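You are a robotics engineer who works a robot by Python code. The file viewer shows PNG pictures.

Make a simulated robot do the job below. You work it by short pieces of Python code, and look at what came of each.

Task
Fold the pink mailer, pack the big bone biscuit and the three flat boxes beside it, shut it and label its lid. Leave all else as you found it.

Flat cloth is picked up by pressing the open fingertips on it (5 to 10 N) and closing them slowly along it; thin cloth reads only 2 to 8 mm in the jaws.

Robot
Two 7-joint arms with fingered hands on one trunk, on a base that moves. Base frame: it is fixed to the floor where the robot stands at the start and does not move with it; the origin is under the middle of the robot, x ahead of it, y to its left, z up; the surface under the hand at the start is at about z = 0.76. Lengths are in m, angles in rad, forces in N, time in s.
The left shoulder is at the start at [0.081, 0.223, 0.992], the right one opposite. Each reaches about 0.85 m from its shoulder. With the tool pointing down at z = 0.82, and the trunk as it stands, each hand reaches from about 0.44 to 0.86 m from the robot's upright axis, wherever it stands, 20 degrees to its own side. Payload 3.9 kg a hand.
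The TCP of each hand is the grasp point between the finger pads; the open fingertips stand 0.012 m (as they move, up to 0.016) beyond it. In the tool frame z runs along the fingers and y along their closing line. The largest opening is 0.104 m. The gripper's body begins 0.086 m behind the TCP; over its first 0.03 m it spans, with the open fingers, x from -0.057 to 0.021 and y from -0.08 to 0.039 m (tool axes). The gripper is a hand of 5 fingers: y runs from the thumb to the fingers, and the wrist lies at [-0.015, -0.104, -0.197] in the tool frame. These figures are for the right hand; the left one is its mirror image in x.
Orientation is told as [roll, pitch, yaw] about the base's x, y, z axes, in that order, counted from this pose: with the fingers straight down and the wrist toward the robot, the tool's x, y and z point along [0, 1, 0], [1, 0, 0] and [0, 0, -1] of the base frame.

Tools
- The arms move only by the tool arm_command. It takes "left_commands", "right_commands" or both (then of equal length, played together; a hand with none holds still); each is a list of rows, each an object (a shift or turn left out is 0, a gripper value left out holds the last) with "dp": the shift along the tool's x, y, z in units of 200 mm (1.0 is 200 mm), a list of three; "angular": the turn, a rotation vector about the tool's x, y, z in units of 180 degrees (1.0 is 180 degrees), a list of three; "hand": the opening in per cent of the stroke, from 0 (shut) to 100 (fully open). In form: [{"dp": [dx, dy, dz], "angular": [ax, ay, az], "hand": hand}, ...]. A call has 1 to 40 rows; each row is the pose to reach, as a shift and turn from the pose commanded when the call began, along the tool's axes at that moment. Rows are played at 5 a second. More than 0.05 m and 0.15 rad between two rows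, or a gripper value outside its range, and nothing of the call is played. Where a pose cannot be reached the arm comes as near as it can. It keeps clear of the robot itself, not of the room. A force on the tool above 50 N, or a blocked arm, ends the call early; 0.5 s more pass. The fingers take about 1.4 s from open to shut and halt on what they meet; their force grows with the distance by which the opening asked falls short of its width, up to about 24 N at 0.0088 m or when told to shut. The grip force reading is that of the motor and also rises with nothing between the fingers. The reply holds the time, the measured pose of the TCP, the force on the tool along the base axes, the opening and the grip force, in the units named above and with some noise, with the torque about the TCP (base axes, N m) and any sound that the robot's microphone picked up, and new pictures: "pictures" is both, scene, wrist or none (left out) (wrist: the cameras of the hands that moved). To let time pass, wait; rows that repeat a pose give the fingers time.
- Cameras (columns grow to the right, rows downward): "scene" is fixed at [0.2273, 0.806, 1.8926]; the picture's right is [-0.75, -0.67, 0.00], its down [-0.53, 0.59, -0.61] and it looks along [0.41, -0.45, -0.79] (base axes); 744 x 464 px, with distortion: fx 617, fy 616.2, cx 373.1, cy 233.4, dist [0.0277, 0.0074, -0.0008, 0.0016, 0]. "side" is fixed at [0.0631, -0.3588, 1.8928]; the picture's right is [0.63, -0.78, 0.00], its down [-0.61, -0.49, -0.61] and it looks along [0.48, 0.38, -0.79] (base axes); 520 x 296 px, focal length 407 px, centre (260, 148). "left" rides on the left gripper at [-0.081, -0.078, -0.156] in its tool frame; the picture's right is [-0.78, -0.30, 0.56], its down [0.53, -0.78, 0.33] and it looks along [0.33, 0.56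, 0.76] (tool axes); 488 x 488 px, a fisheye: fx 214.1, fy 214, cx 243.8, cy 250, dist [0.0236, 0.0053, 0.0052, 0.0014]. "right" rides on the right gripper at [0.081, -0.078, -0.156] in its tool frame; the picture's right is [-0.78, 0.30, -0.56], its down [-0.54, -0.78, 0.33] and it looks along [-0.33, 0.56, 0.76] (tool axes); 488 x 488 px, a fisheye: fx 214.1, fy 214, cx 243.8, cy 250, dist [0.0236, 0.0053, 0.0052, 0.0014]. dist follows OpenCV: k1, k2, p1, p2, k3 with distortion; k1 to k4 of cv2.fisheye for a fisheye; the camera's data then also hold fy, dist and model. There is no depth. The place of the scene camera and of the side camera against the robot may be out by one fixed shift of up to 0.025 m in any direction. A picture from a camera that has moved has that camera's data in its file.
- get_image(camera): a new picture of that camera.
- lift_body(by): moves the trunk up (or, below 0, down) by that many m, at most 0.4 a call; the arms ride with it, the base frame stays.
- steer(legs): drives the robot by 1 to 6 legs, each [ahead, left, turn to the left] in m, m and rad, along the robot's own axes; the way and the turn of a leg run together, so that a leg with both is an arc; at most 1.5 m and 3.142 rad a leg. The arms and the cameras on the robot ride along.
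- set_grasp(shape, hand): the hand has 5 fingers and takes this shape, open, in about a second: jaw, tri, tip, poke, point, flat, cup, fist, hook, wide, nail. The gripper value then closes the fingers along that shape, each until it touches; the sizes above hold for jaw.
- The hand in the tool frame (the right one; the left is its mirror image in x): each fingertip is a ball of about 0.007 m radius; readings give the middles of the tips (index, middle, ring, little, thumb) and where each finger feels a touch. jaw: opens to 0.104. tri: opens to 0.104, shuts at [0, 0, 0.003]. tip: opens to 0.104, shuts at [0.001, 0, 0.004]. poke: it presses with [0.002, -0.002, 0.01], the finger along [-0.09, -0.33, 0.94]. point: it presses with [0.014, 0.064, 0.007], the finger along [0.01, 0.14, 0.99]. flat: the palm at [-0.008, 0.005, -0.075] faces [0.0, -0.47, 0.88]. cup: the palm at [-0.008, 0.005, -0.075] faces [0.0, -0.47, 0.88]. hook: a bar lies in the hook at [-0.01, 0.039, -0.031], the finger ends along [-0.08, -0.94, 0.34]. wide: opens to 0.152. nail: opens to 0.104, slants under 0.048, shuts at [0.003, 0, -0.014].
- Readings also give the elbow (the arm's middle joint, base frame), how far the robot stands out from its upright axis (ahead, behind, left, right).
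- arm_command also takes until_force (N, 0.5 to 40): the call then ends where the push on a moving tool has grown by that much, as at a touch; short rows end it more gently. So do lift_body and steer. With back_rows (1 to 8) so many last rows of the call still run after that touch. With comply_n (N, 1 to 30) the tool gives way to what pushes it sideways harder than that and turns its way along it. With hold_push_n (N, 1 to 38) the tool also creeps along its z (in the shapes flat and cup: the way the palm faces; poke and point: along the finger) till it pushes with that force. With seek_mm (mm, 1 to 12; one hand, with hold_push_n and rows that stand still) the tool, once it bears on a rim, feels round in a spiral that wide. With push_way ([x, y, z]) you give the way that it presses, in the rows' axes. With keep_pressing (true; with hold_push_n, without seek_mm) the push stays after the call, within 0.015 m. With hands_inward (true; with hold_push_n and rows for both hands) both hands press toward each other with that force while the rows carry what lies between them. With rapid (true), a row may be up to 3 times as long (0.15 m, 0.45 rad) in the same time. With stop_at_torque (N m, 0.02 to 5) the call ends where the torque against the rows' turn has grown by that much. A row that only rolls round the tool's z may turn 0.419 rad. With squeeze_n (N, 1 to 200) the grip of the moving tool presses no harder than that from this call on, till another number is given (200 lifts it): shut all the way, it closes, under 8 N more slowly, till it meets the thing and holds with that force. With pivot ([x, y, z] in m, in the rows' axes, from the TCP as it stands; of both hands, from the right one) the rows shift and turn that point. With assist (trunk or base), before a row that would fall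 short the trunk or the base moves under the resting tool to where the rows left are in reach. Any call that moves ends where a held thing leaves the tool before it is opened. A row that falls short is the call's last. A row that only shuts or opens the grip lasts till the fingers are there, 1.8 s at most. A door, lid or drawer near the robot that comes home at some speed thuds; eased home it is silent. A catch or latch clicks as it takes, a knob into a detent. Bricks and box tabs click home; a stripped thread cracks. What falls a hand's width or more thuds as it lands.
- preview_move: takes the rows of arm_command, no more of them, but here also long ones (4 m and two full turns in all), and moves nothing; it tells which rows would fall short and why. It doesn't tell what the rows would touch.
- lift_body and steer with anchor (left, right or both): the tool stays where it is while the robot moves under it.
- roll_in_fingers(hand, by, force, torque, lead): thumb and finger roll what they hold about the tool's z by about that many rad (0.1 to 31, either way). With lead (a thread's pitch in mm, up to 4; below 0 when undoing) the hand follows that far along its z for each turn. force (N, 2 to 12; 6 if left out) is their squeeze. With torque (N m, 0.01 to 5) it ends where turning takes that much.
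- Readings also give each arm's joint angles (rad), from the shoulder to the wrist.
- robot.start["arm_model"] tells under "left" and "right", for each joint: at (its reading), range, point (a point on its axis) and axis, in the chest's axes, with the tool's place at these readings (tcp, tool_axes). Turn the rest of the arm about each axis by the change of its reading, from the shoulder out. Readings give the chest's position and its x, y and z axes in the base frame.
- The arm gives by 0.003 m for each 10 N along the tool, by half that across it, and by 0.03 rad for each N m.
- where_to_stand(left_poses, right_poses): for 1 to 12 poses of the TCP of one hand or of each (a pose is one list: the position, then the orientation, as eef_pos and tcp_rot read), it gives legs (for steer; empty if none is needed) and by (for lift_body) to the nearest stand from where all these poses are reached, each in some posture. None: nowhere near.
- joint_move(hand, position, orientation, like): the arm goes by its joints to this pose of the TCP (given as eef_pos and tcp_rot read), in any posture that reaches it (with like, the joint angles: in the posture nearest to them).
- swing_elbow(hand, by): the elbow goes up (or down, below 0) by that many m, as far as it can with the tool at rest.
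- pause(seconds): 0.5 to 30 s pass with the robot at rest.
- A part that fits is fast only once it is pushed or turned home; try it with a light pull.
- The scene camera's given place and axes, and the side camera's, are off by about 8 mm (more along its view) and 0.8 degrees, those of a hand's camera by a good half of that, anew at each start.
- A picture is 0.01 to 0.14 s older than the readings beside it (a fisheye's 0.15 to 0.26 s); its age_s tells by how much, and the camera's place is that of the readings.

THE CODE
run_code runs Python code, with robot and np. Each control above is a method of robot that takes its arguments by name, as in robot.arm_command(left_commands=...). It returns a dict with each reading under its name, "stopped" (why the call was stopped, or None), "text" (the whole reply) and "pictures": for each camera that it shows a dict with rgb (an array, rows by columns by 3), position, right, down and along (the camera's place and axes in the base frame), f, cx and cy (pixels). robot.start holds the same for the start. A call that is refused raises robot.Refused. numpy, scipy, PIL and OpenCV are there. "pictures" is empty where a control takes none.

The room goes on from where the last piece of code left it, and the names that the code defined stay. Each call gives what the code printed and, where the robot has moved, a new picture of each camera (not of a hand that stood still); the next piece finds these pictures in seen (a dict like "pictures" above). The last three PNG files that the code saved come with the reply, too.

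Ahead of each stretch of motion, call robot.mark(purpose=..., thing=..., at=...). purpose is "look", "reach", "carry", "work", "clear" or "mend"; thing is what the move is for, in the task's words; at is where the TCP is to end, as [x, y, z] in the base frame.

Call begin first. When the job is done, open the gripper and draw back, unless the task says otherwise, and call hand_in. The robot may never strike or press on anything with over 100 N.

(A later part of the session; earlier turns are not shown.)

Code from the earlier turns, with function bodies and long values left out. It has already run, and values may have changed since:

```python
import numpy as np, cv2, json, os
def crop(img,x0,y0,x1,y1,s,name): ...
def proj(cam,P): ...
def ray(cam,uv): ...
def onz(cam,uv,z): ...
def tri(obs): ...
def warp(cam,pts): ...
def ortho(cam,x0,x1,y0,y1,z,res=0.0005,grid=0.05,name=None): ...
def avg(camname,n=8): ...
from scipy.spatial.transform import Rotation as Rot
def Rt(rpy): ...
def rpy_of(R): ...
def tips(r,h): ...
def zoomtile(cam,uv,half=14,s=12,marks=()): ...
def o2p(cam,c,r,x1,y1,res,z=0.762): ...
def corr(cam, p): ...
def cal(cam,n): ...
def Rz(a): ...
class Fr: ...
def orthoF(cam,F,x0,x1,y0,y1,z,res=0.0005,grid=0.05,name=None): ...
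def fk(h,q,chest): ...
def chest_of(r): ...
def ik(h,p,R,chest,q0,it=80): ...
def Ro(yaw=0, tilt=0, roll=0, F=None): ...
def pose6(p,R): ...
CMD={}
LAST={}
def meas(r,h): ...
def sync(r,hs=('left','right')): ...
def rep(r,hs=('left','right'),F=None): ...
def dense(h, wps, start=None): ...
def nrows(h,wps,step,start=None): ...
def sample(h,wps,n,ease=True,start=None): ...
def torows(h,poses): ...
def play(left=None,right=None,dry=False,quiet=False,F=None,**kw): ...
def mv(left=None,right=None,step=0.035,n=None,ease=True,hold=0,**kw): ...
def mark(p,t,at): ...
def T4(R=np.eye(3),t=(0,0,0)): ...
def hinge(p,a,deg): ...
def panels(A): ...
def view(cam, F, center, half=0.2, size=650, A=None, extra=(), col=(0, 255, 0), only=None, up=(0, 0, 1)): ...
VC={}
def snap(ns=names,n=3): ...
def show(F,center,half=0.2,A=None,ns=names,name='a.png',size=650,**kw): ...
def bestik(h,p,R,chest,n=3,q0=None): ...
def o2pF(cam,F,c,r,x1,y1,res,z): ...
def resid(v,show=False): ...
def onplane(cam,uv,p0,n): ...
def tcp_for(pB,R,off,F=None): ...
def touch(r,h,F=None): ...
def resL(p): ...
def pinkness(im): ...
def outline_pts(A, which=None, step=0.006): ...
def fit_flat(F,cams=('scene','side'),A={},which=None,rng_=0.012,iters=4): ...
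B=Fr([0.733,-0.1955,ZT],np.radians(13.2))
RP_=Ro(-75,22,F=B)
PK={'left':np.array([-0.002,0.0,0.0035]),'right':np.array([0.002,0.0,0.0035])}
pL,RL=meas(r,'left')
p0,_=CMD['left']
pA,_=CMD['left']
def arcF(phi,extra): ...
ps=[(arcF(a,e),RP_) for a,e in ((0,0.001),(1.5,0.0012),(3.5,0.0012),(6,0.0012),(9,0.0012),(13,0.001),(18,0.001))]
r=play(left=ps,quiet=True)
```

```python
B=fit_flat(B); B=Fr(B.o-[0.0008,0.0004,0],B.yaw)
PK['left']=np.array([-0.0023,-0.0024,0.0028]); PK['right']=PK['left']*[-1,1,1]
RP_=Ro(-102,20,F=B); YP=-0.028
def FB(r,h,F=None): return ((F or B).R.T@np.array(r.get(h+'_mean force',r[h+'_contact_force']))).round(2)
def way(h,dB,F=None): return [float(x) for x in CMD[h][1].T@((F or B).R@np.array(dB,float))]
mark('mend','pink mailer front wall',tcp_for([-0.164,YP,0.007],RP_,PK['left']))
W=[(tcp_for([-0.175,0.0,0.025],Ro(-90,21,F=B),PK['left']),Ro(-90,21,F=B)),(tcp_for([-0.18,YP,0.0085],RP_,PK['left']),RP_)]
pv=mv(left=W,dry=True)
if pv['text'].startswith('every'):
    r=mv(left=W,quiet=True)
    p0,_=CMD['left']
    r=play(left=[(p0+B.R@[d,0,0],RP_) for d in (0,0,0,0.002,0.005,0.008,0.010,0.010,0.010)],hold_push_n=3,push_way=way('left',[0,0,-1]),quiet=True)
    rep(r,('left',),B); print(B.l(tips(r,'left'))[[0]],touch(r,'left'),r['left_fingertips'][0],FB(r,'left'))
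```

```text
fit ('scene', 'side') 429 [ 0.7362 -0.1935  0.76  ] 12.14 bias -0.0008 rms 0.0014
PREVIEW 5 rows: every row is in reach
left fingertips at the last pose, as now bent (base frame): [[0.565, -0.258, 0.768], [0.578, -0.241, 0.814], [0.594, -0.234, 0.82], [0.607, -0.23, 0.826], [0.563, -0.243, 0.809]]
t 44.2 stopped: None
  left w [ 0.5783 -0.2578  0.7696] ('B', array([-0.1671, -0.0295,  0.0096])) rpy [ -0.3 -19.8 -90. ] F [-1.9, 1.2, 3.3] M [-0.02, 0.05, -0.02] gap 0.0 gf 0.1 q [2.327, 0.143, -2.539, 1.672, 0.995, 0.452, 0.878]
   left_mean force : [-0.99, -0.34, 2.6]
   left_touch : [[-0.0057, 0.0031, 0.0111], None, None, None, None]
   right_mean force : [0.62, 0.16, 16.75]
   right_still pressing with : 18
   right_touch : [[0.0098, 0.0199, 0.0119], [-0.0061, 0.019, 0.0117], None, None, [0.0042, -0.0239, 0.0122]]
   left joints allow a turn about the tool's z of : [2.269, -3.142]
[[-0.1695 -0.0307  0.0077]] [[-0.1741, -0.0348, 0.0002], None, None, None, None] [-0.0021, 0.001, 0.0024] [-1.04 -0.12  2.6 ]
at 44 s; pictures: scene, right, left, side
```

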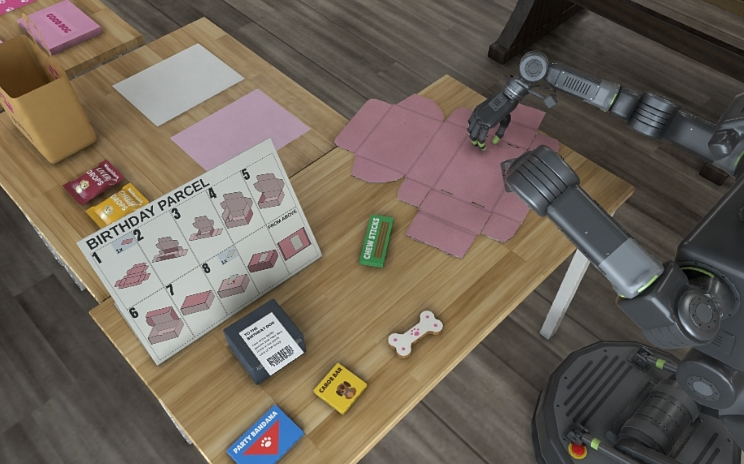

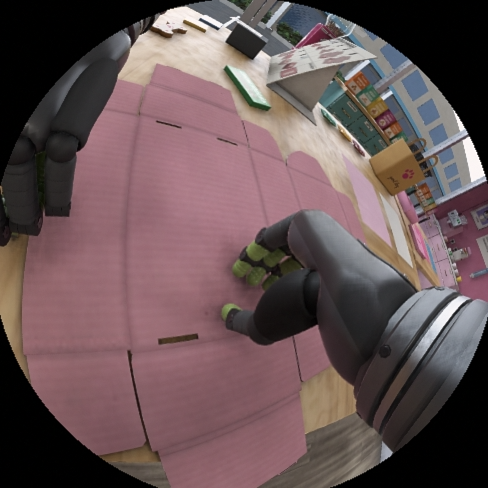

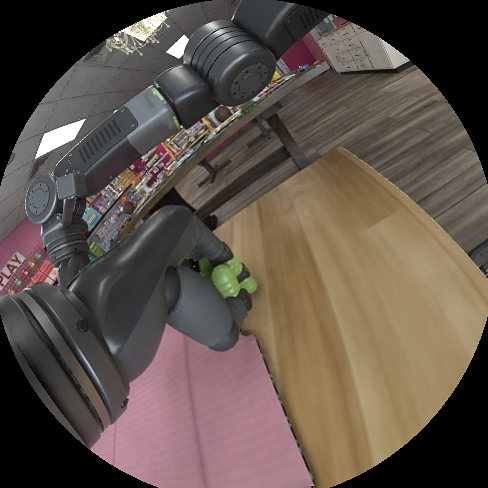

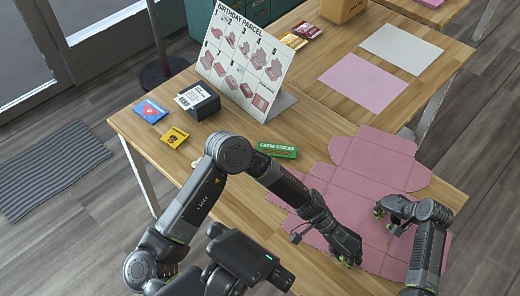

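```python
PK['left']=np.array([-0.0022,-0.001,0.0027]); PK['right']=PK['left']*[-1,1,1]
RP_=Ro(-45,31,F=B); YP=-0.04
W=[(tcp_for([-0.172,-0.033,0.016],Ro(-80,24,F=B),PK['left']),Ro(-80,24,F=B)),(tcp_for([-0.171,YP,0.013],RP_,PK['left']),RP_)]
pv=mv(left=W,dry=True)
if pv['text'].startswith('every'):
    mark('mend','pink mailer front wall',tcp_for([-0.164,YP,0.007],RP_,PK['left']))
    r=mv(left=W,quiet=True)
    r=mv(left=[(tcp_for([-0.170,YP,0.002],RP_,PK['left']),RP_)],n=4,ease=False,until_force=1.5,quiet=True)
    rep(r,('left',),B); print(B.l(tips(r,'left'))[[0]],touch(r,'left'),r['left_fingertips'][0],FB(r,'left'))
```

```text
PREVIEW 11 rows: every row is in reach
left fingertips at the last pose, as now bent (base frame): [[0.578, -0.27, 0.772], [0.56, -0.245, 0.812], [0.562, -0.227, 0.817], [0.565, -0.213, 0.822], [0.554, -0.259, 0.807]]
t 48.2 stopped: stopped in row 4 (left hand): the force on the tool changed by as much as was asked; the commanded pose now lies on the row's line, as far along as the tool got
  left w [ 0.5772 -0.2667  0.7693] ('B', array([-0.17  , -0.0379,  0.0093])) rpy [  0.1 -31.1 -33. ] F [-0.2, -0.6, 1.0] M [0.0, 0.01, 0.01] gap 0.0 gf 0.1 q [1.363, 0.354, -1.497, 2.098, 0.024, -1.281, 1.297]
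   left_touch : [[-0.0019, -0.0039, 0.0086], None, None, None, None]
   right_still pressing with : 18
   right_touch : [[0.0097, 0.0206, 0.0127], None, None, None, [0.0037, -0.0243, 0.0121]]
   left joints allow a turn about the tool's z of : [2.618, -1.222]
   stopped in row 4 (left hand) : the force on the tool changed by as much as was asked; the commanded pose now lies on the row's line, as far along as the tool got
[[-0.1708 -0.0401  0.006 ]] [[-0.1706, -0.04, -0.0001], None, None, None, None] [-0.0021, -0.0009, 0.0033] [-0.32 -0.54  1.  ]
at 48 s; pictures: scene, left, side
```

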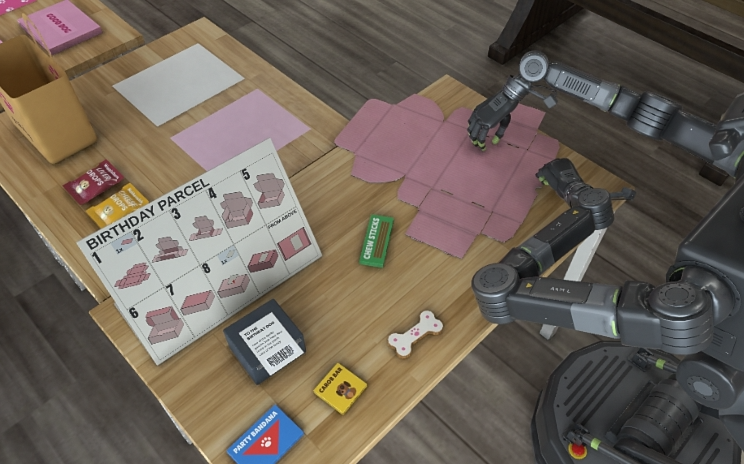

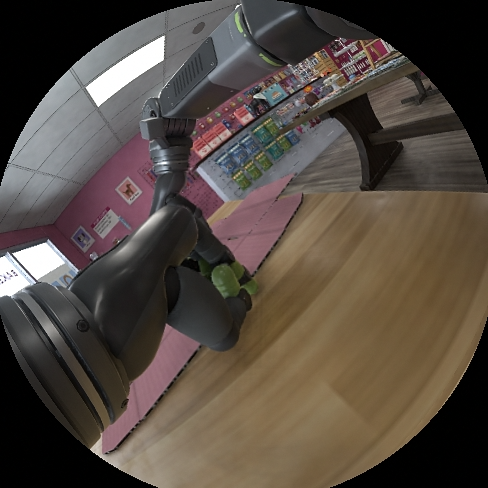

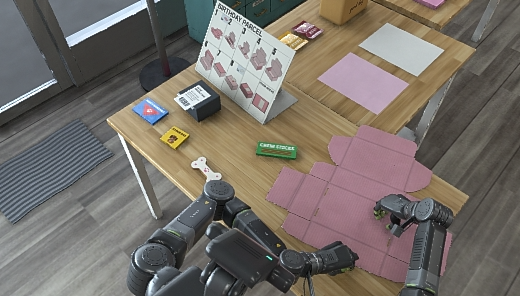

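```python
mark('work','pink mailer front wall',tcp_for([-0.15,YP,0.04],RP_,PK['left']))
p0,_=CMD['left']
r=play(left=[(p0+B.R@[d,0,0],RP_) for d in (0.003,0.006,0.007,0.007,0.007,0.007)],hold_push_n=6,push_way=way('left',[1,0,0]),quiet=True)
rep(r,('left',),B); print(B.l(tips(r,'left'))[[0]],touch(r,'left'),r['left_fingertips'][0],FB(r,'left'))
snap(n=3); fit_flat(B); show(B,[-0.155,YP,0.01],{'scene':0.1,'side':0.1,'left':0.04,'right':0.05})
```

```text
t 49.9 stopped: None
  left w [ 0.5882 -0.2672  0.7696] ('B', array([-0.1594, -0.0407,  0.0096])) rpy [ -0.1 -31.1 -32.9] F [-4.1, -2.0, 1.6] M [-0.05, 0.03, 0.01] gap 0.0 gf 0.0 q [1.367, 0.363, -1.484, 2.072, 0.042, -1.246, 1.288]
   left_mean force : [-3.96, -3.03, 1.09]
   left_touch : [[0.0011, -0.0011, 0.0083], None, None, None, None]
   right_mean force : [0.21, -0.24, 18.5]
   right_still pressing with : 18
   right_touch : [None, None, None, None, [0.0044, -0.0234, 0.0121]]
   left joints allow a turn about the tool's z of : [2.618, -1.396]
[[-0.1616 -0.0422  0.0073]] [[-0.1562, -0.0423, 0.0019], None, None, None, None] [-0.0026, -0.0017, 0.0017] [-4.51 -2.13  1.09]
fit ('scene', 'side') 490 [ 0.7364 -0.1933  0.76  ] 12.04 bias -0.0008 rms 0.0014
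at 50 s; pictures: scene, left, side, a.png
```

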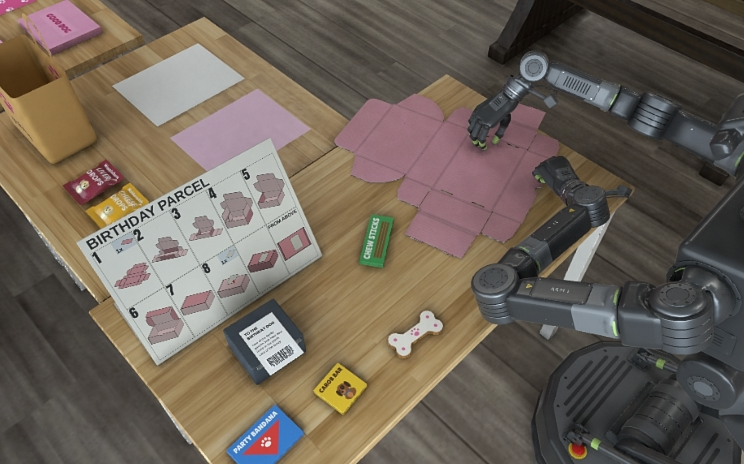

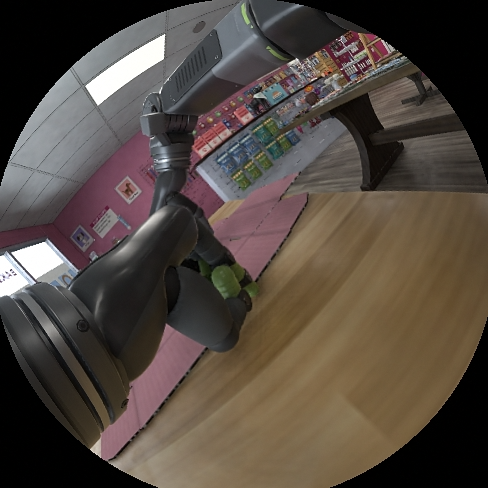

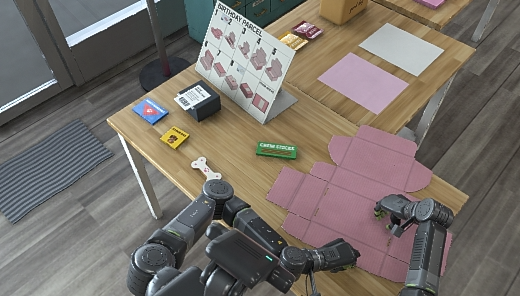

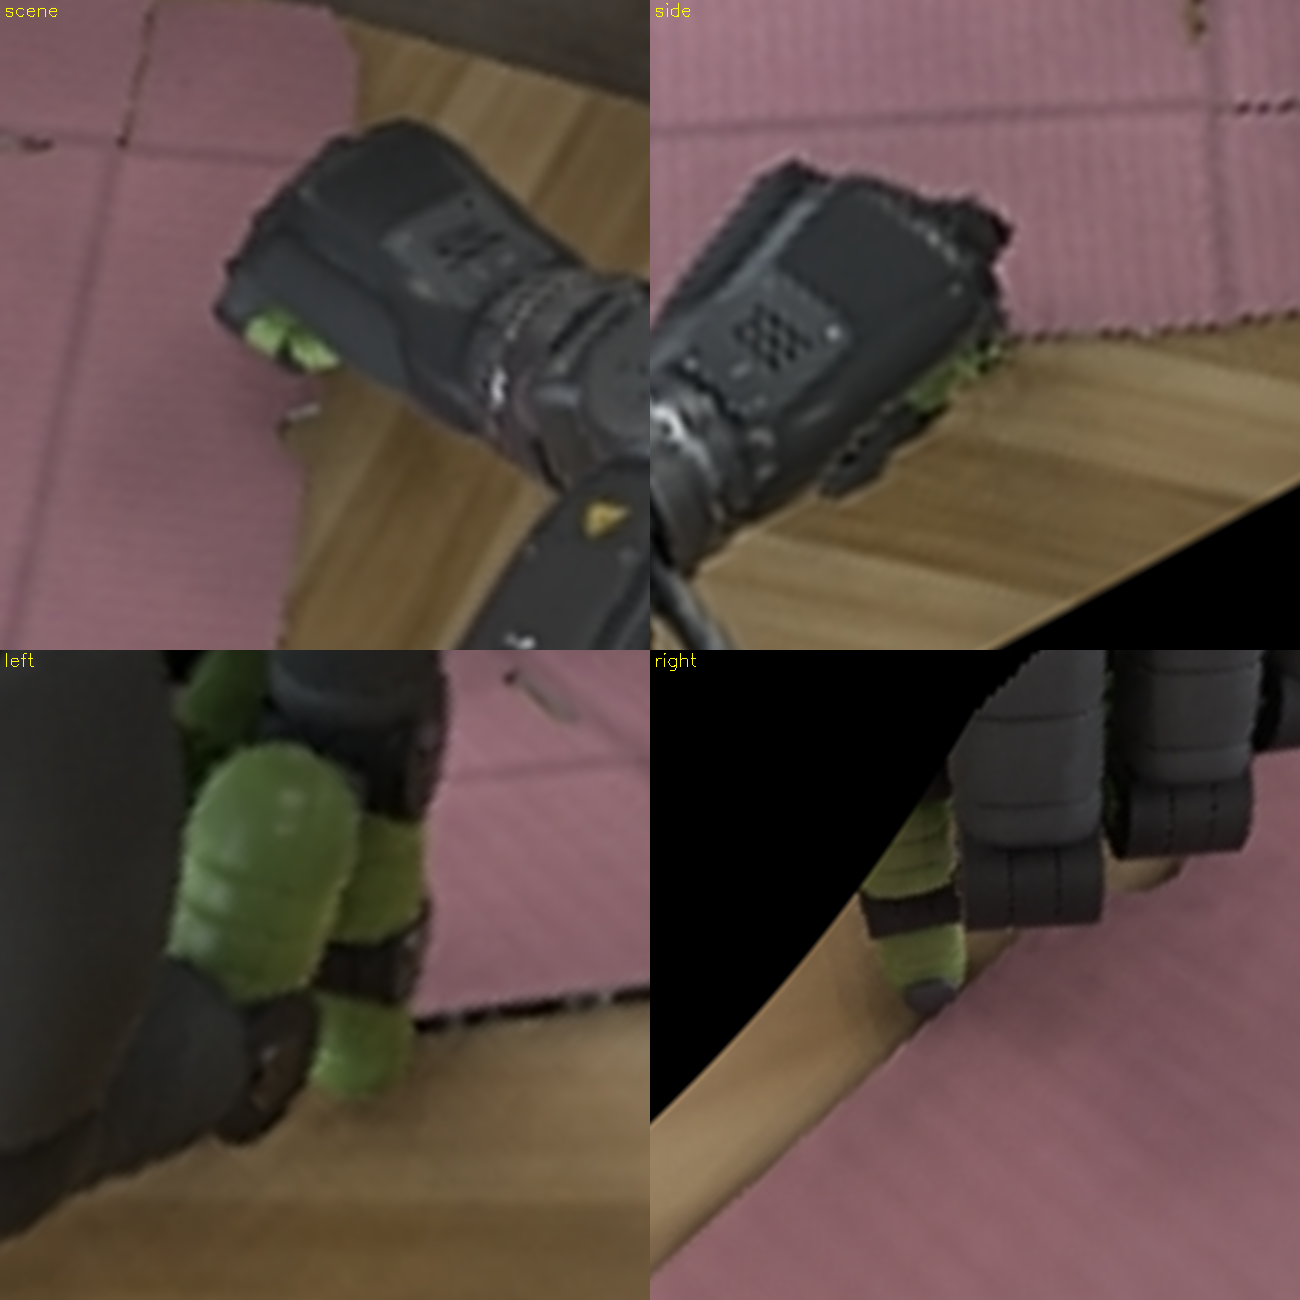

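```python
p0,_=CMD['left']
def arc0(phi,dy): a=np.radians(phi); return p0+B.R@np.array([0.078*(1-np.cos(a)),dy,0.078*np.sin(a)])
ps=[(arc0(a,dy),RP_) for a,dy in ((0,-0.001),(0,-0.002),(0,-0.002),(0.6,-0.002),(1.5,-0.002),(2.7,-0.002),(4,-0.002),(5.5,-0.002),(7,-0.002),(9,-0.002),(9,-0.002),(9,-0.002))]
r=play(left=ps,hold_push_n=7,push_way=way('left',[1,0,0]),quiet=True)
rep(r,('left',),B); print(B.l(tips(r,'left'))[[0]],touch(r,'left'),r['left_fingertips'][0],FB(r,'left'))
snap(n=3); show(B,[-0.15,YP,0.015],{'scene':0.2,'side':0.2,'left':0.06,'right':0.08})
```

```text
t 52.8 stopped: None
  left w [ 0.5882 -0.2659  0.7791] ('B', array([-0.1591, -0.0395,  0.0191])) rpy [ -0.1 -30.7 -32.8] F [-8.7, -0.3, -1.3] M [-0.04, 0.08, 0.01] gap 0.0 gf 0.0 q [1.384, 0.36, -1.466, 2.079, 0.079, -1.262, 1.272]
   left_mean force : [-8.08, 0.28, -1.15]
   left_touch : [[0.0034, -0.0003, 0.0097], None, None, None, None]
   right_mean force : [1.13, -0.47, 17.92]
   right_still pressing with : 18
   right_touch : [[0.009, 0.0206, 0.0131], None, None, None, [0.0031, -0.0242, 0.012]]
   left joints allow a turn about the tool's z of : [2.618, -1.047]
[[-0.1614 -0.0409  0.0168]] [[-0.1534, -0.0404, 0.0106], None, None, None, None] [-0.0026, -0.0017, 0.0017] [-7.84  1.97 -1.15]
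at 53 s; pictures: scene, left, side, a.png
```

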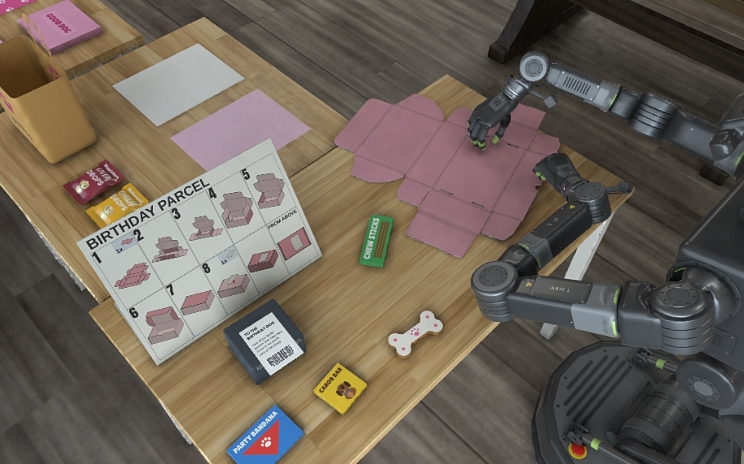

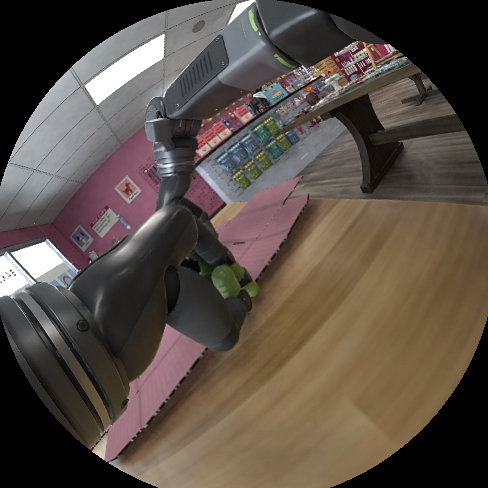

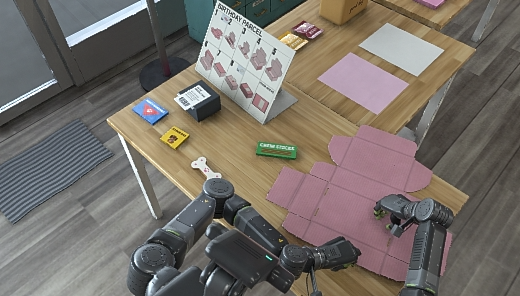

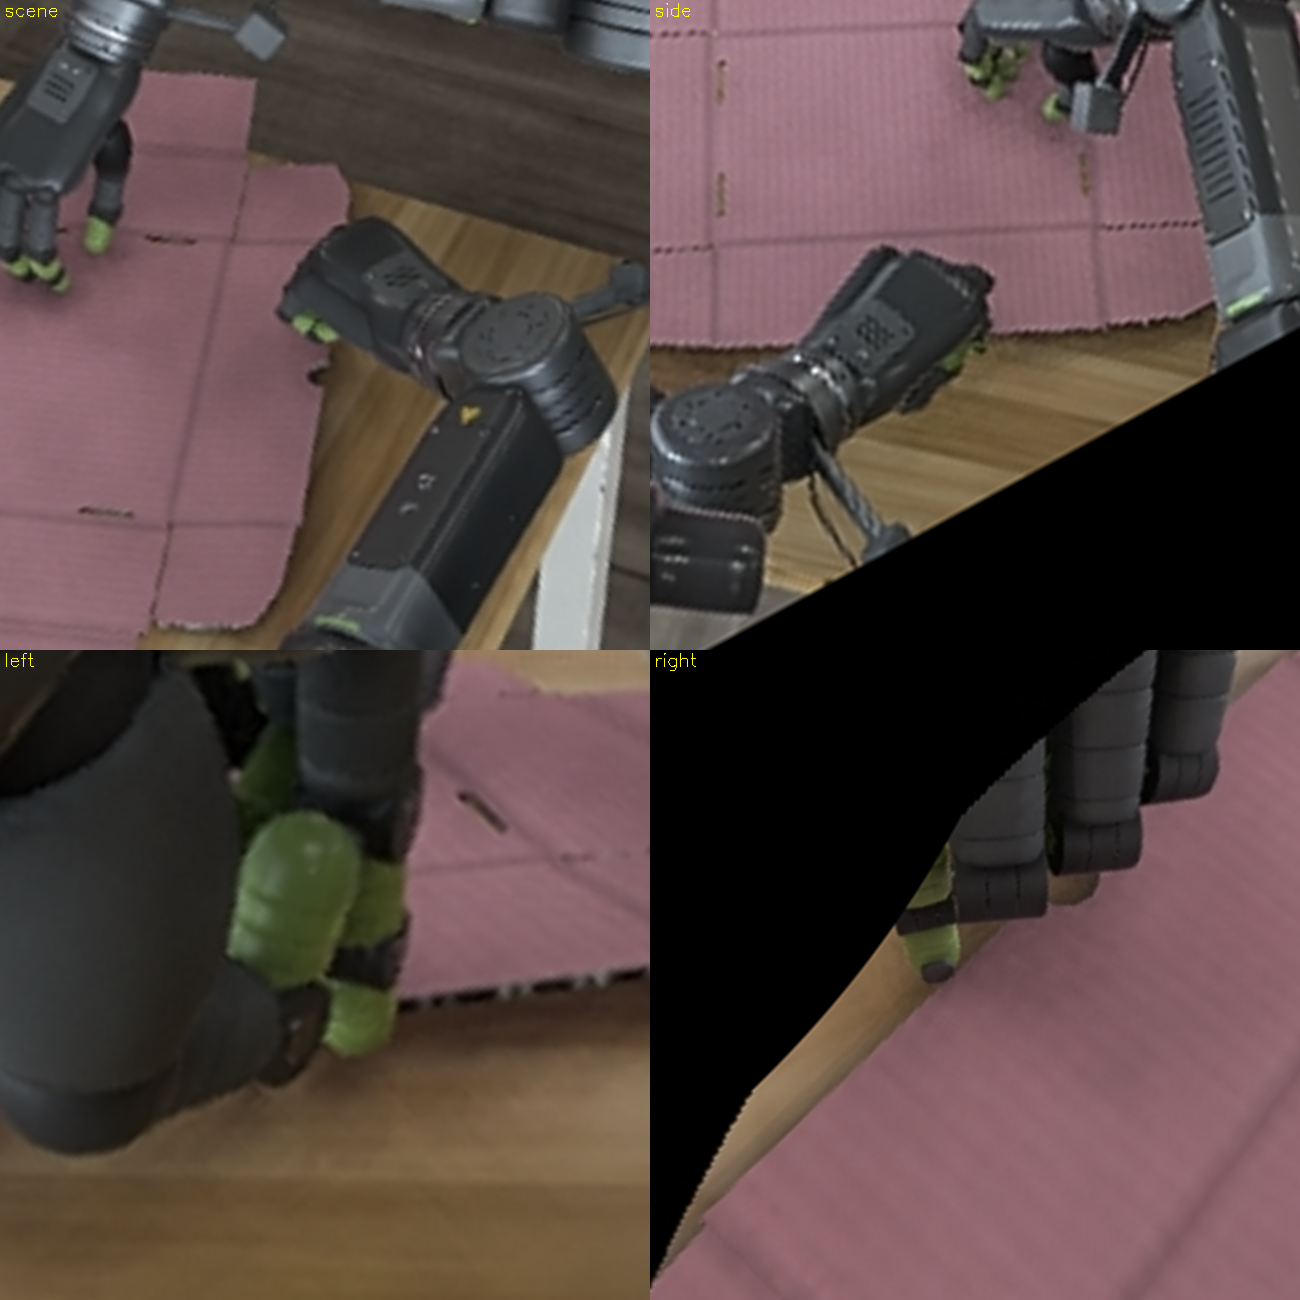

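```python
p0,_=CMD['left']
def arcD(phi0,phi,rr=0.077): a0,a=np.radians([phi0,phi]); return np.array([rr*(np.cos(a0)-np.cos(a)),0,rr*(np.sin(a)-np.sin(a0))])
ps=[(p0+B.R@(arcD(7,a)+[0,dy,0]),RP_) for a,dy in ((7,0.0005),(8,0.0008),(10,0.0008),(12.5,0.0008),(15,0.0008),(18,0.0008),(21,0.0008),(24,0.0008),(27,0.0008),(30,0.0008),(30,0.0008),(30,0.0008))]
a=np.radians(15)
r=play(left=ps,hold_push_n=8.5,push_way=way('left',[np.cos(a),0,-np.sin(a)]),quiet=True)
rep(r,('left',),B); print(B.l(tips(r,'left'))[[0]],touch(r,'left'),r['left_fingertips'][0],FB(r,'left'))
snap(n=3); show(B,[-0.12,YP,0.025],{'scene':0.25,'side':0.25,'left':0.08,'right':0.12},A={'f':30})
```

```text
t 55.6 stopped: None
  left w [ 0.6192 -0.2596  0.8063] ('B', array([-0.1275, -0.0398,  0.0463])) rpy [  0.2 -31.3 -32.5] F [0.3, 0.6, -0.5] M [0.01, 0.03, -0.01] gap 0.0 gf 0.1 q [1.435, 0.38, -1.405, 2.035, 0.162, -1.216, 1.218]
   left_mean force : [0.46, -0.05, 0.01]
   right_mean force : [0.76, -0.41, 18.31]
   right_still pressing with : 18
   right_touch : [[0.0096, 0.0214, 0.0117], None, None, None, [0.003, -0.0239, 0.0124]]
   left joints allow a turn about the tool's z of : [1.047, -1.396]
[[-0.1285 -0.0432  0.0445]] None [-0.0031, 0.0005, 0.0024] [ 0.44 -0.15  0.01]
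at 56 s; pictures: scene, left, side, a.png
```

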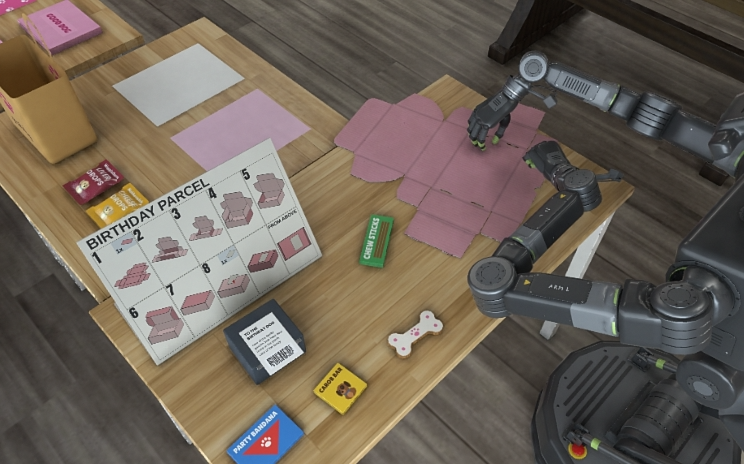

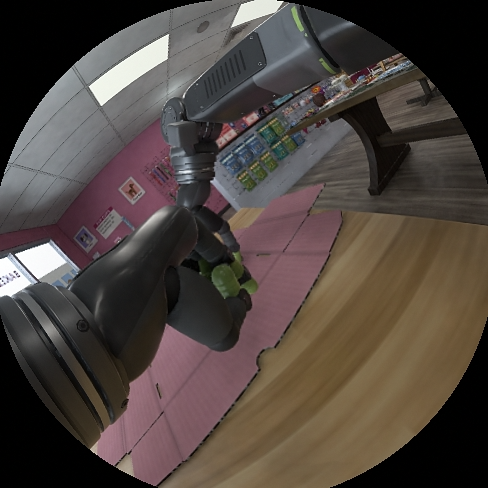

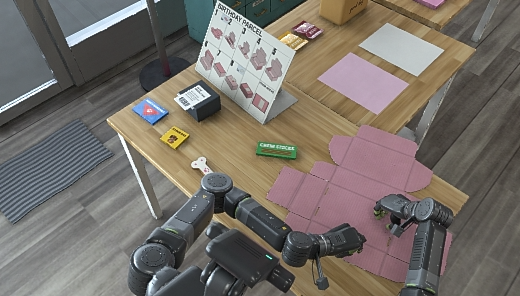

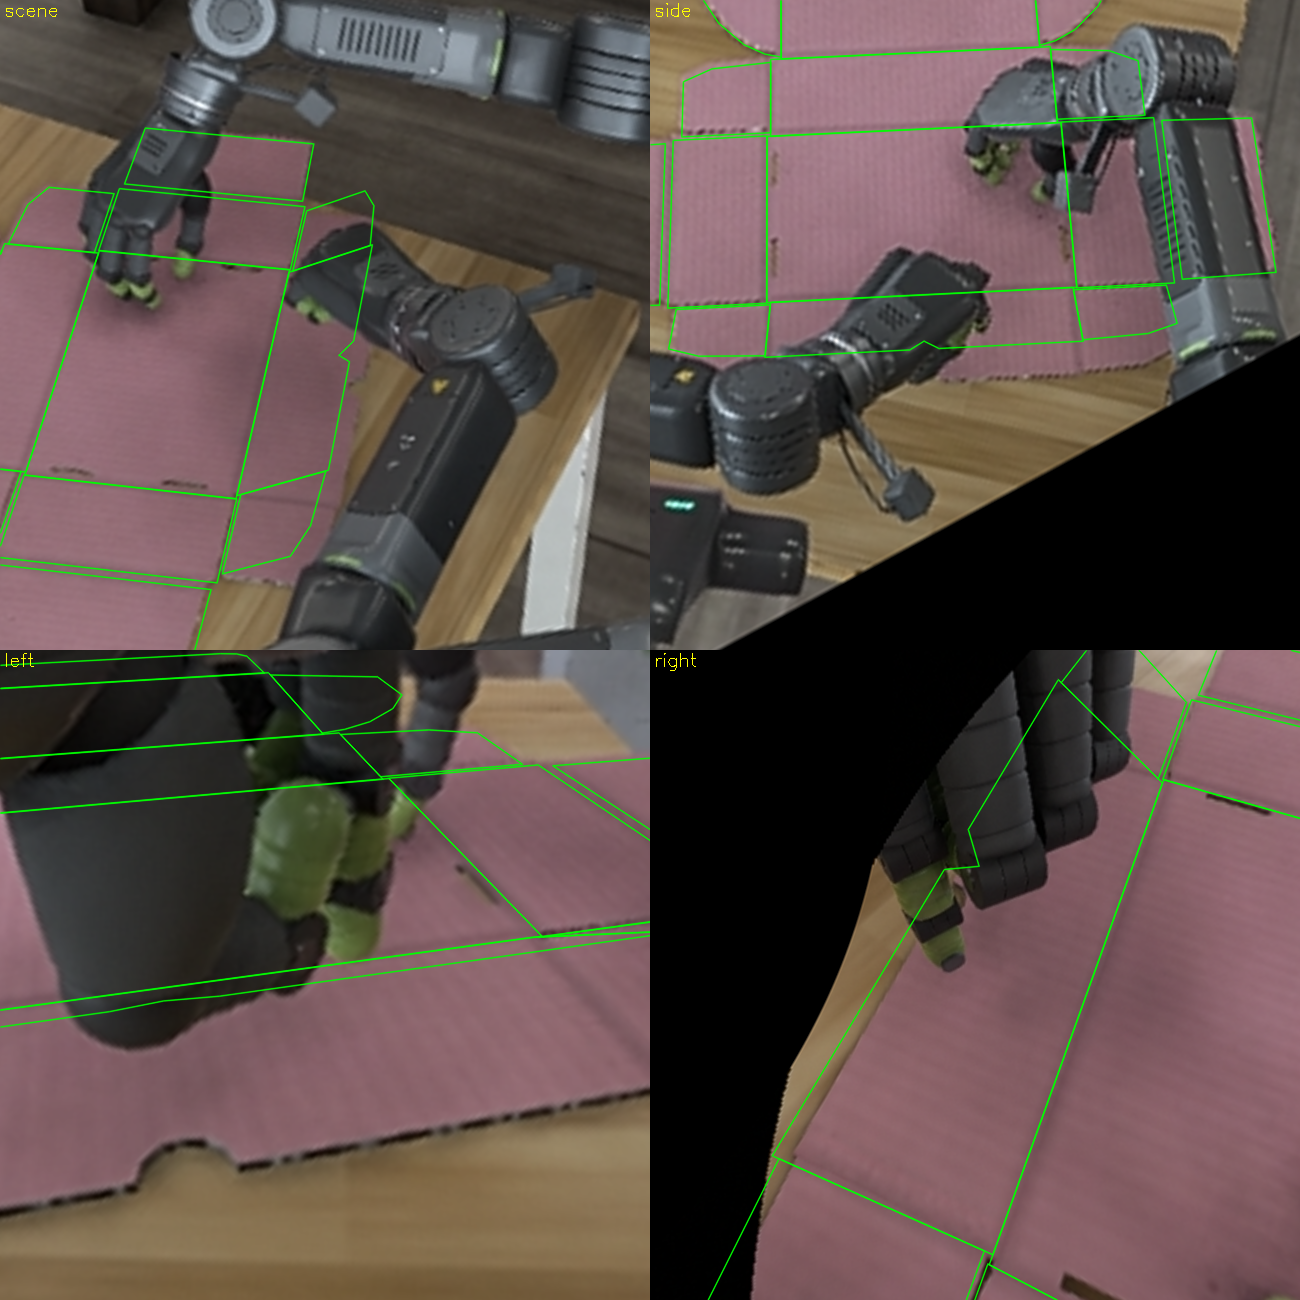

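```python
B=fit_flat(B); B=Fr(B.o-[0.0008,0.0004,0],B.yaw)
ch=chest_of(LAST['r'])
FT={'left':np.array([0.011,0.106,-0.02]),'right':np.array([-0.011,0.106,-0.02])}
for yw in (-20,-35,-50,-65):
    out=[]
    for p,t in (([-0.18,0.0,0.012],10),([-0.135,0,0.012],10),([-0.085,0,0.06],5),([-0.04,0,0.05],-5)):
        R=Ro(yw,t,F=B); b=bestik('left',tcp_for(p,R,FT['left']),R,ch); out.append((round(b[0],3),round(b[2],2),b[3][3].round(2)))
    print(yw,out)
THO=np.array([0,-0.059,0.002])
for yw in (30,45,60):
  for t in (65,80):
    R=Ro(yw,t,F=B); b=bestik('right',tcp_for([-0.05,-0.262,-0.012],R,THO),R,ch); print(yw,t,round(b[0],3),b[1].round(2),round(b[2],2),b[3][3].round(2),b[3][5].round(2))
print(B.l([0.4109,-0.3963,0.76]),B.l([1.0343,-0.4464,0.76]))
```

```text
fit ('scene', 'side') 459 [ 0.7379 -0.193   0.76  ] 11.83 bias -0.0008 rms 0.0014
-20 [(np.float64(0.0), np.float64(0.28), array([0.5 , 0.03, 1.02])), (np.float64(0.0), np.float64(0.3), array([0.5 , 0.08, 0.98])), (np.float64(0.0), np.float64(0.44), array([0.5 , 0.12, 1.03])), (np.float64(0.0), np.float64(0.54), array([0.5 , 0.13, 1.02]))]
-35 [(np.float64(0.0), np.float64(0.16), array([0.49, 0.13, 0.91])), (np.float64(0.0), np.float64(0.23), array([0.47, 0.17, 0.88])), (np.float64(0.0), np.float64(0.36), array([0.49, 0.18, 0.96])), (np.float64(0.0), np.float64(0.59), array([0.49, 0.18, 0.98]))]
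-50 [(np.float64(0.0), np.float64(0.11), array([0.44, 0.21, 0.84])), (np.float64(0.0), np.float64(0.21), array([0.43, 0.22, 0.84])), (np.float64(0.0), np.float64(0.36), array([0.46, 0.23, 0.91])), (np.float64(0.0), np.float64(0.62), array([0.47, 0.21, 0.95]))]
-65 [(np.float64(0.0), np.float64(0.16), array([0.4 , 0.25, 0.83])), (np.float64(0.0), np.float64(0.29), array([0.4 , 0.26, 0.84])), (np.float64(0.0), np.float64(0.46), array([0.44, 0.25, 0.89])), (np.float64(0.0), np.float64(0.71), array([0.46, 0.22, 0.93]))]
30 65 0.0 [ 0.85  0.34  0.16  1.13  1.89 -1.06 -1.45] 0.74 [ 0.32 -0.5   0.75] [ 0.6  -0.6   0.79]
30 80 0.0 [ 1.23  0.83 -1.37  0.99  0.72  1.08  0.67] 0.93 [ 0.32 -0.61  0.86] [ 0.6  -0.61  0.74]
45 65 0.0 [ 1.07  0.37  0.12  0.74  1.94 -1.41 -1.56] 0.6 [ 0.37 -0.51  0.8 ] [ 0.65 -0.64  0.79]
45 80 0.0 [ 1.13  0.31  0.33  0.48  1.98 -1.59 -1.75] 0.42 [ 0.39 -0.5   0.81] [ 0.64 -0.64  0.74]
60 65 0.021 [ 1.45  0.39 -0.11  0.08  1.99 -1.76 -1.81] 0.04 [ 0.42 -0.51  0.9 ] [ 0.68 -0.65  0.8 ]
60 80 0.042 [ 1.35  0.38  0.05  0.1   2.13 -1.83 -1.81] 0.07 [ 0.41 -0.51  0.87] [ 0.66 -0.65  0.75]
[-0.3609 -0.1317  0.    ] [ 0.239  -0.3086  0.    ]
at 56 s; pictures: none, as the robot has not moved
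```

```python
_play0=play
def play(left=None,right=None,dry=False,**kw):
    r=_play0(left,right,dry=dry,**kw)
    if not dry:
        for h,ps in (('left',left),('right',right)):
            if ps and np.linalg.norm(r[h+'_contact_force'])<1.5:
                pm,Rm=meas(r,h)
                if np.linalg.norm(pm-CMD[h][0])>0.002 or np.linalg.norm(Rot.from_matrix(Rm@CMD[h][1].T).as_rotvec())>0.012: CMD[h]=(pm,Rm)
    return r
def simq(h,poses):
    q=np.array(LAST['r'][h+'_joint angles']); ch=chest_of(LAST['r']); out=[]
    for w in poses:
        q,ep,er,pts=ik(h,w[0],w[1],ch,q,it=12); out.append((q,ep,pts))
    return out
RF=Ro(-25,10,F=B); RU=Ro(30,76,F=B)
p,R=CMD['right']
Rw=[(p+[0,0,0.04],R,100),(B.w([-0.04,-0.2,0.10]),Ro(42,35,F=B),100),(tcp_for([-0.10,-0.295,0.02],RU,THO),RU,100)]
Lw=[(B.w([-0.2,0.0,0.06]),Ro(-36,22,F=B)),(tcp_for([-0.185,0.0,0.085],RF,FT['left']),RF)]
print(LAST['r']['left_elbow'],LAST['r']['right_elbow'],B.l(Lw[-1][0]))
pv=mv(left=Lw,right=Rw,dry=True)
if pv['text'].startswith('every'):
    mark('reach','pink mailer',Rw[-1][0])
    r=mv(left=Lw,right=Rw,F=B)
    r=robot.set_grasp(shape='flat',hand='left'); LAST['r']=r; print(r['left_fingertips'],B.l(tips(r,'left')),B.l(tips(r,'right')),r['left_elbow'],r['right_elbow'])
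```

```text
[0.4716, 0.1571, 0.8738] [0.4512, -0.457, 0.9293] [-0.2811  0.0327  0.0469]
PREVIEW 16 rows: every row is in reach
left fingertips at the last pose, as now bent (base frame): [[0.455, -0.221, 0.802], [0.446, -0.206, 0.851], [0.444, -0.19, 0.858], [0.444, -0.176, 0.865], [0.443, -0.221, 0.845]]
right fingertips at the last pose, as now bent (base frame): [[0.709, -0.485, 0.845], [0.721, -0.498, 0.845], [0.729, -0.513, 0.847], [0.731, -0.532, 0.851], [0.705, -0.497, 0.805]]
t 60.0 stopped: None
  left w [ 0.4539 -0.2174  0.8042] ('B', array([-0.2821,  0.0346,  0.0442])) rpy [  0.  -10.  -13.2] F [0.4, -0.8, 0.8] M [0.02, 0.02, 0.01] gap 0.0 gf 0.0 q [1.665, 0.117, -1.51, 2.337, 0.681, -2.018, 1.808]
  right w [ 0.7076 -0.4946  0.8263] ('B', array([-0.0907, -0.2888,  0.0663])) rpy [  1.8 -76.   39.8] F [-0.2, -0.6, 0.6] M [-0.01, 0.01, 0.02] gap 0.1009 gf 0.1 q [0.688, 0.517, 0.096, 1.225, 2.363, -1.028, -1.607]
   left joints allow a turn about the tool's z of : [4.712, -1.047]
   right joints allow a turn about the tool's z of : [1.396, -1.745]
[[-0.0109, 0.0948, -0.0229], [0.0112, 0.1036, -0.0161], [0.0322, 0.0927, -0.0183], [0.0559, 0.0672, -0.028], [-0.043, 0.0535, -0.0449]] [[-0.2056 -0.0131  0.0833]
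 [-0.1873  0.0027  0.0781]
 [-0.1885  0.0265  0.0784]
 [-0.2028  0.0593  0.0835]
 [-0.2595 -0.0234  0.0977]] [[-0.0782 -0.2759  0.1177]
 [-0.0694 -0.2901  0.1227]
 [-0.0633 -0.3064  0.1243]
 [-0.0731 -0.329   0.1234]
 [-0.1014 -0.2951  0.0081]] [0.5026, 0.069, 0.9411] [0.2689, -0.544, 0.744]
at 61 s; pictures: scene, right, left, side
```

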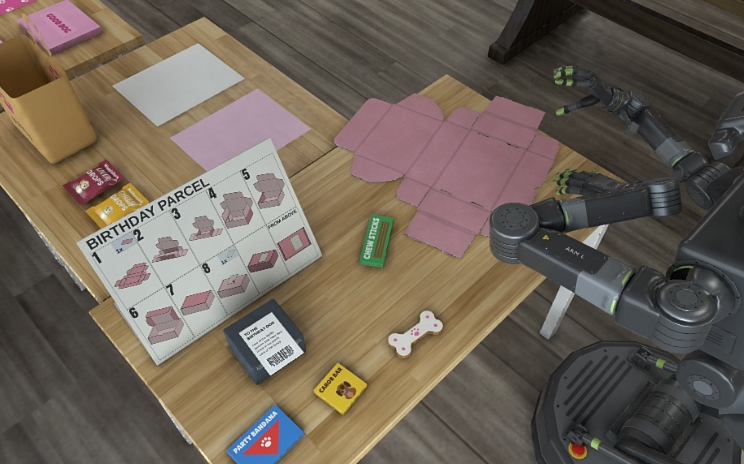

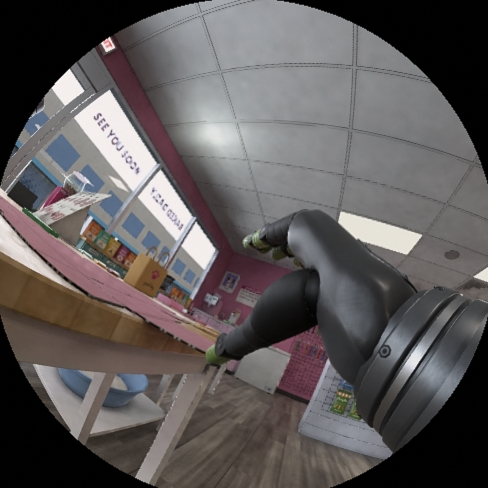

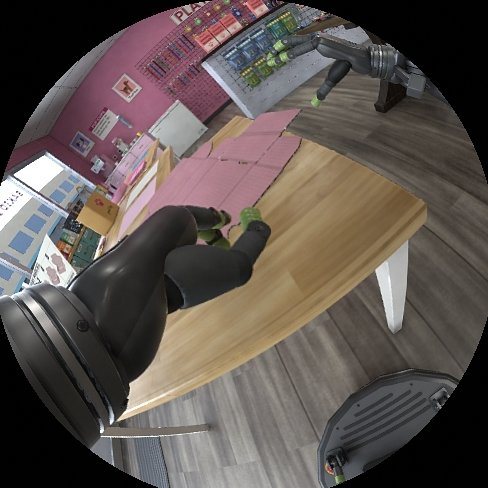

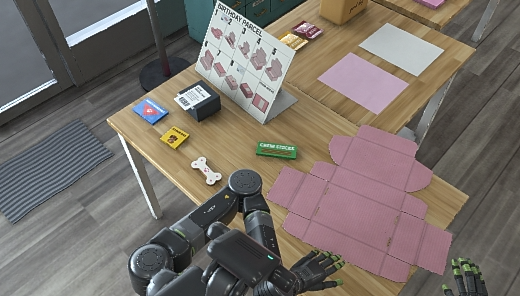

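```python
FT={'left':np.array([0.0112,0.1036,-0.0161]),'right':np.array([-0.0112,0.1036,-0.0161])}
RF=Ro(-28,12,F=B); YF=0.025
Rw=[(tcp_for([-0.098,-0.29,-0.022],RU,THO),RU),(tcp_for([-0.043,-0.258,-0.024],RU,THO),RU)]
Lw=[(tcp_for([-0.178,YF,0.012],RF,FT['left']),RF)]
pv=mv(left=Lw,right=Rw,dry=True)
if pv['text'].startswith('every'):
    mark('reach','pink mailer',Rw[-1][0])
    r=mv(left=Lw,right=Rw,step=0.02,F=B); print(B.l(tips(r,'left')),B.l(tips(r,'right'))[4],r['left_elbow'],r['right_elbow'])
    if not r['stopped']:
        W=[(tcp_for([-0.040,-0.253,0.065],RU,THO),RU)]
        mark('work','pink mailer',W[-1][0])
        r=mv(right=W,n=7,F=B)
snap(n=3); show(B,[-0.05,-0.05,0.02],{'scene':0.35,'side':0.35,'left':0.3,'right':0.25},A={})
```

```text
PREVIEW 4 rows: every row is in reach
left fingertips at the last pose, as now bent (base frame): [[0.543, -0.224, 0.778], [0.558, -0.206, 0.773], [0.554, -0.183, 0.774], [0.534, -0.152, 0.778], [0.491, -0.243, 0.791]]
right fingertips at the last pose, as now bent (base frame): [[0.765, -0.432, 0.845], [0.777, -0.444, 0.85], [0.786, -0.459, 0.852], [0.782, -0.482, 0.852], [0.747, -0.456, 0.735]]
t 62.7 stopped: None
  left w [ 0.4621 -0.1909  0.735 ] ('B', array([-0.2687,  0.0588, -0.025 ])) rpy [  0.2 -12.2 -16.3] F [-0.3, -0.6, -0.1] M [-0.01, -0.01, -0.03] gap 0.0 gf 0.0 q [1.703, 0.237, -1.84, 2.393, 0.476, -1.801, 1.929]
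  right w [ 0.7553 -0.4468  0.7947] ('B', array([-0.0342, -0.2517,  0.0347])) rpy [ -0.3 -75.9  42. ] F [0.4, 0.9, 0.0] M [-0.03, 0.01, 0.0] gap 0.1009 gf 0.3 q [0.817, 0.384, 0.037, 1.028, 2.304, -1.051, -1.745]
   left joints allow a turn about the tool's z of : [1.745, -0.873]
   right joints allow a turn about the tool's z of : [1.396, -1.571]
[[-0.1968  0.0072  0.0155]
 [-0.1759  0.0218  0.0167]
 [-0.1752  0.0443  0.019 ]
 [-0.1866  0.0751  0.0237]
 [-0.2485  0.0009  0.0323]] [-0.0447 -0.2585 -0.0237] [0.5009, 0.1057, 0.9484] [0.3158, -0.5095, 0.7451]
t 64.6 stopped: None
  left w [ 0.4622 -0.1909  0.7351] ('B', array([-0.2686,  0.0588, -0.0249])) rpy [  0.2 -12.2 -16.3] F [0.3, 0.1, 0.4] M [-0.02, -0.02, 0.04] gap 0.0 gf 0.0 q [1.703, 0.237, -1.84, 2.391, 0.476, -1.801, 1.929]
  right w [ 0.7605 -0.4417  0.8833] ('B', array([-0.028 , -0.2478,  0.1233])) rpy [  0.1 -76.4  41.9] F [-0.3, -0.7, -0.4] M [-0.01, -0.03, -0.05] gap 0.0989 gf 0.0 q [0.871, 0.452, -0.019, 1.222, 2.262, -0.895, -1.522]
   right_touch : [None, None, None, None, [0.0021, -0.039, -0.0228]]
   right joints allow a turn about the tool's z of : [1.222, -1.92]
at 65 s; pictures: scene, right, left, side, a.png
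```

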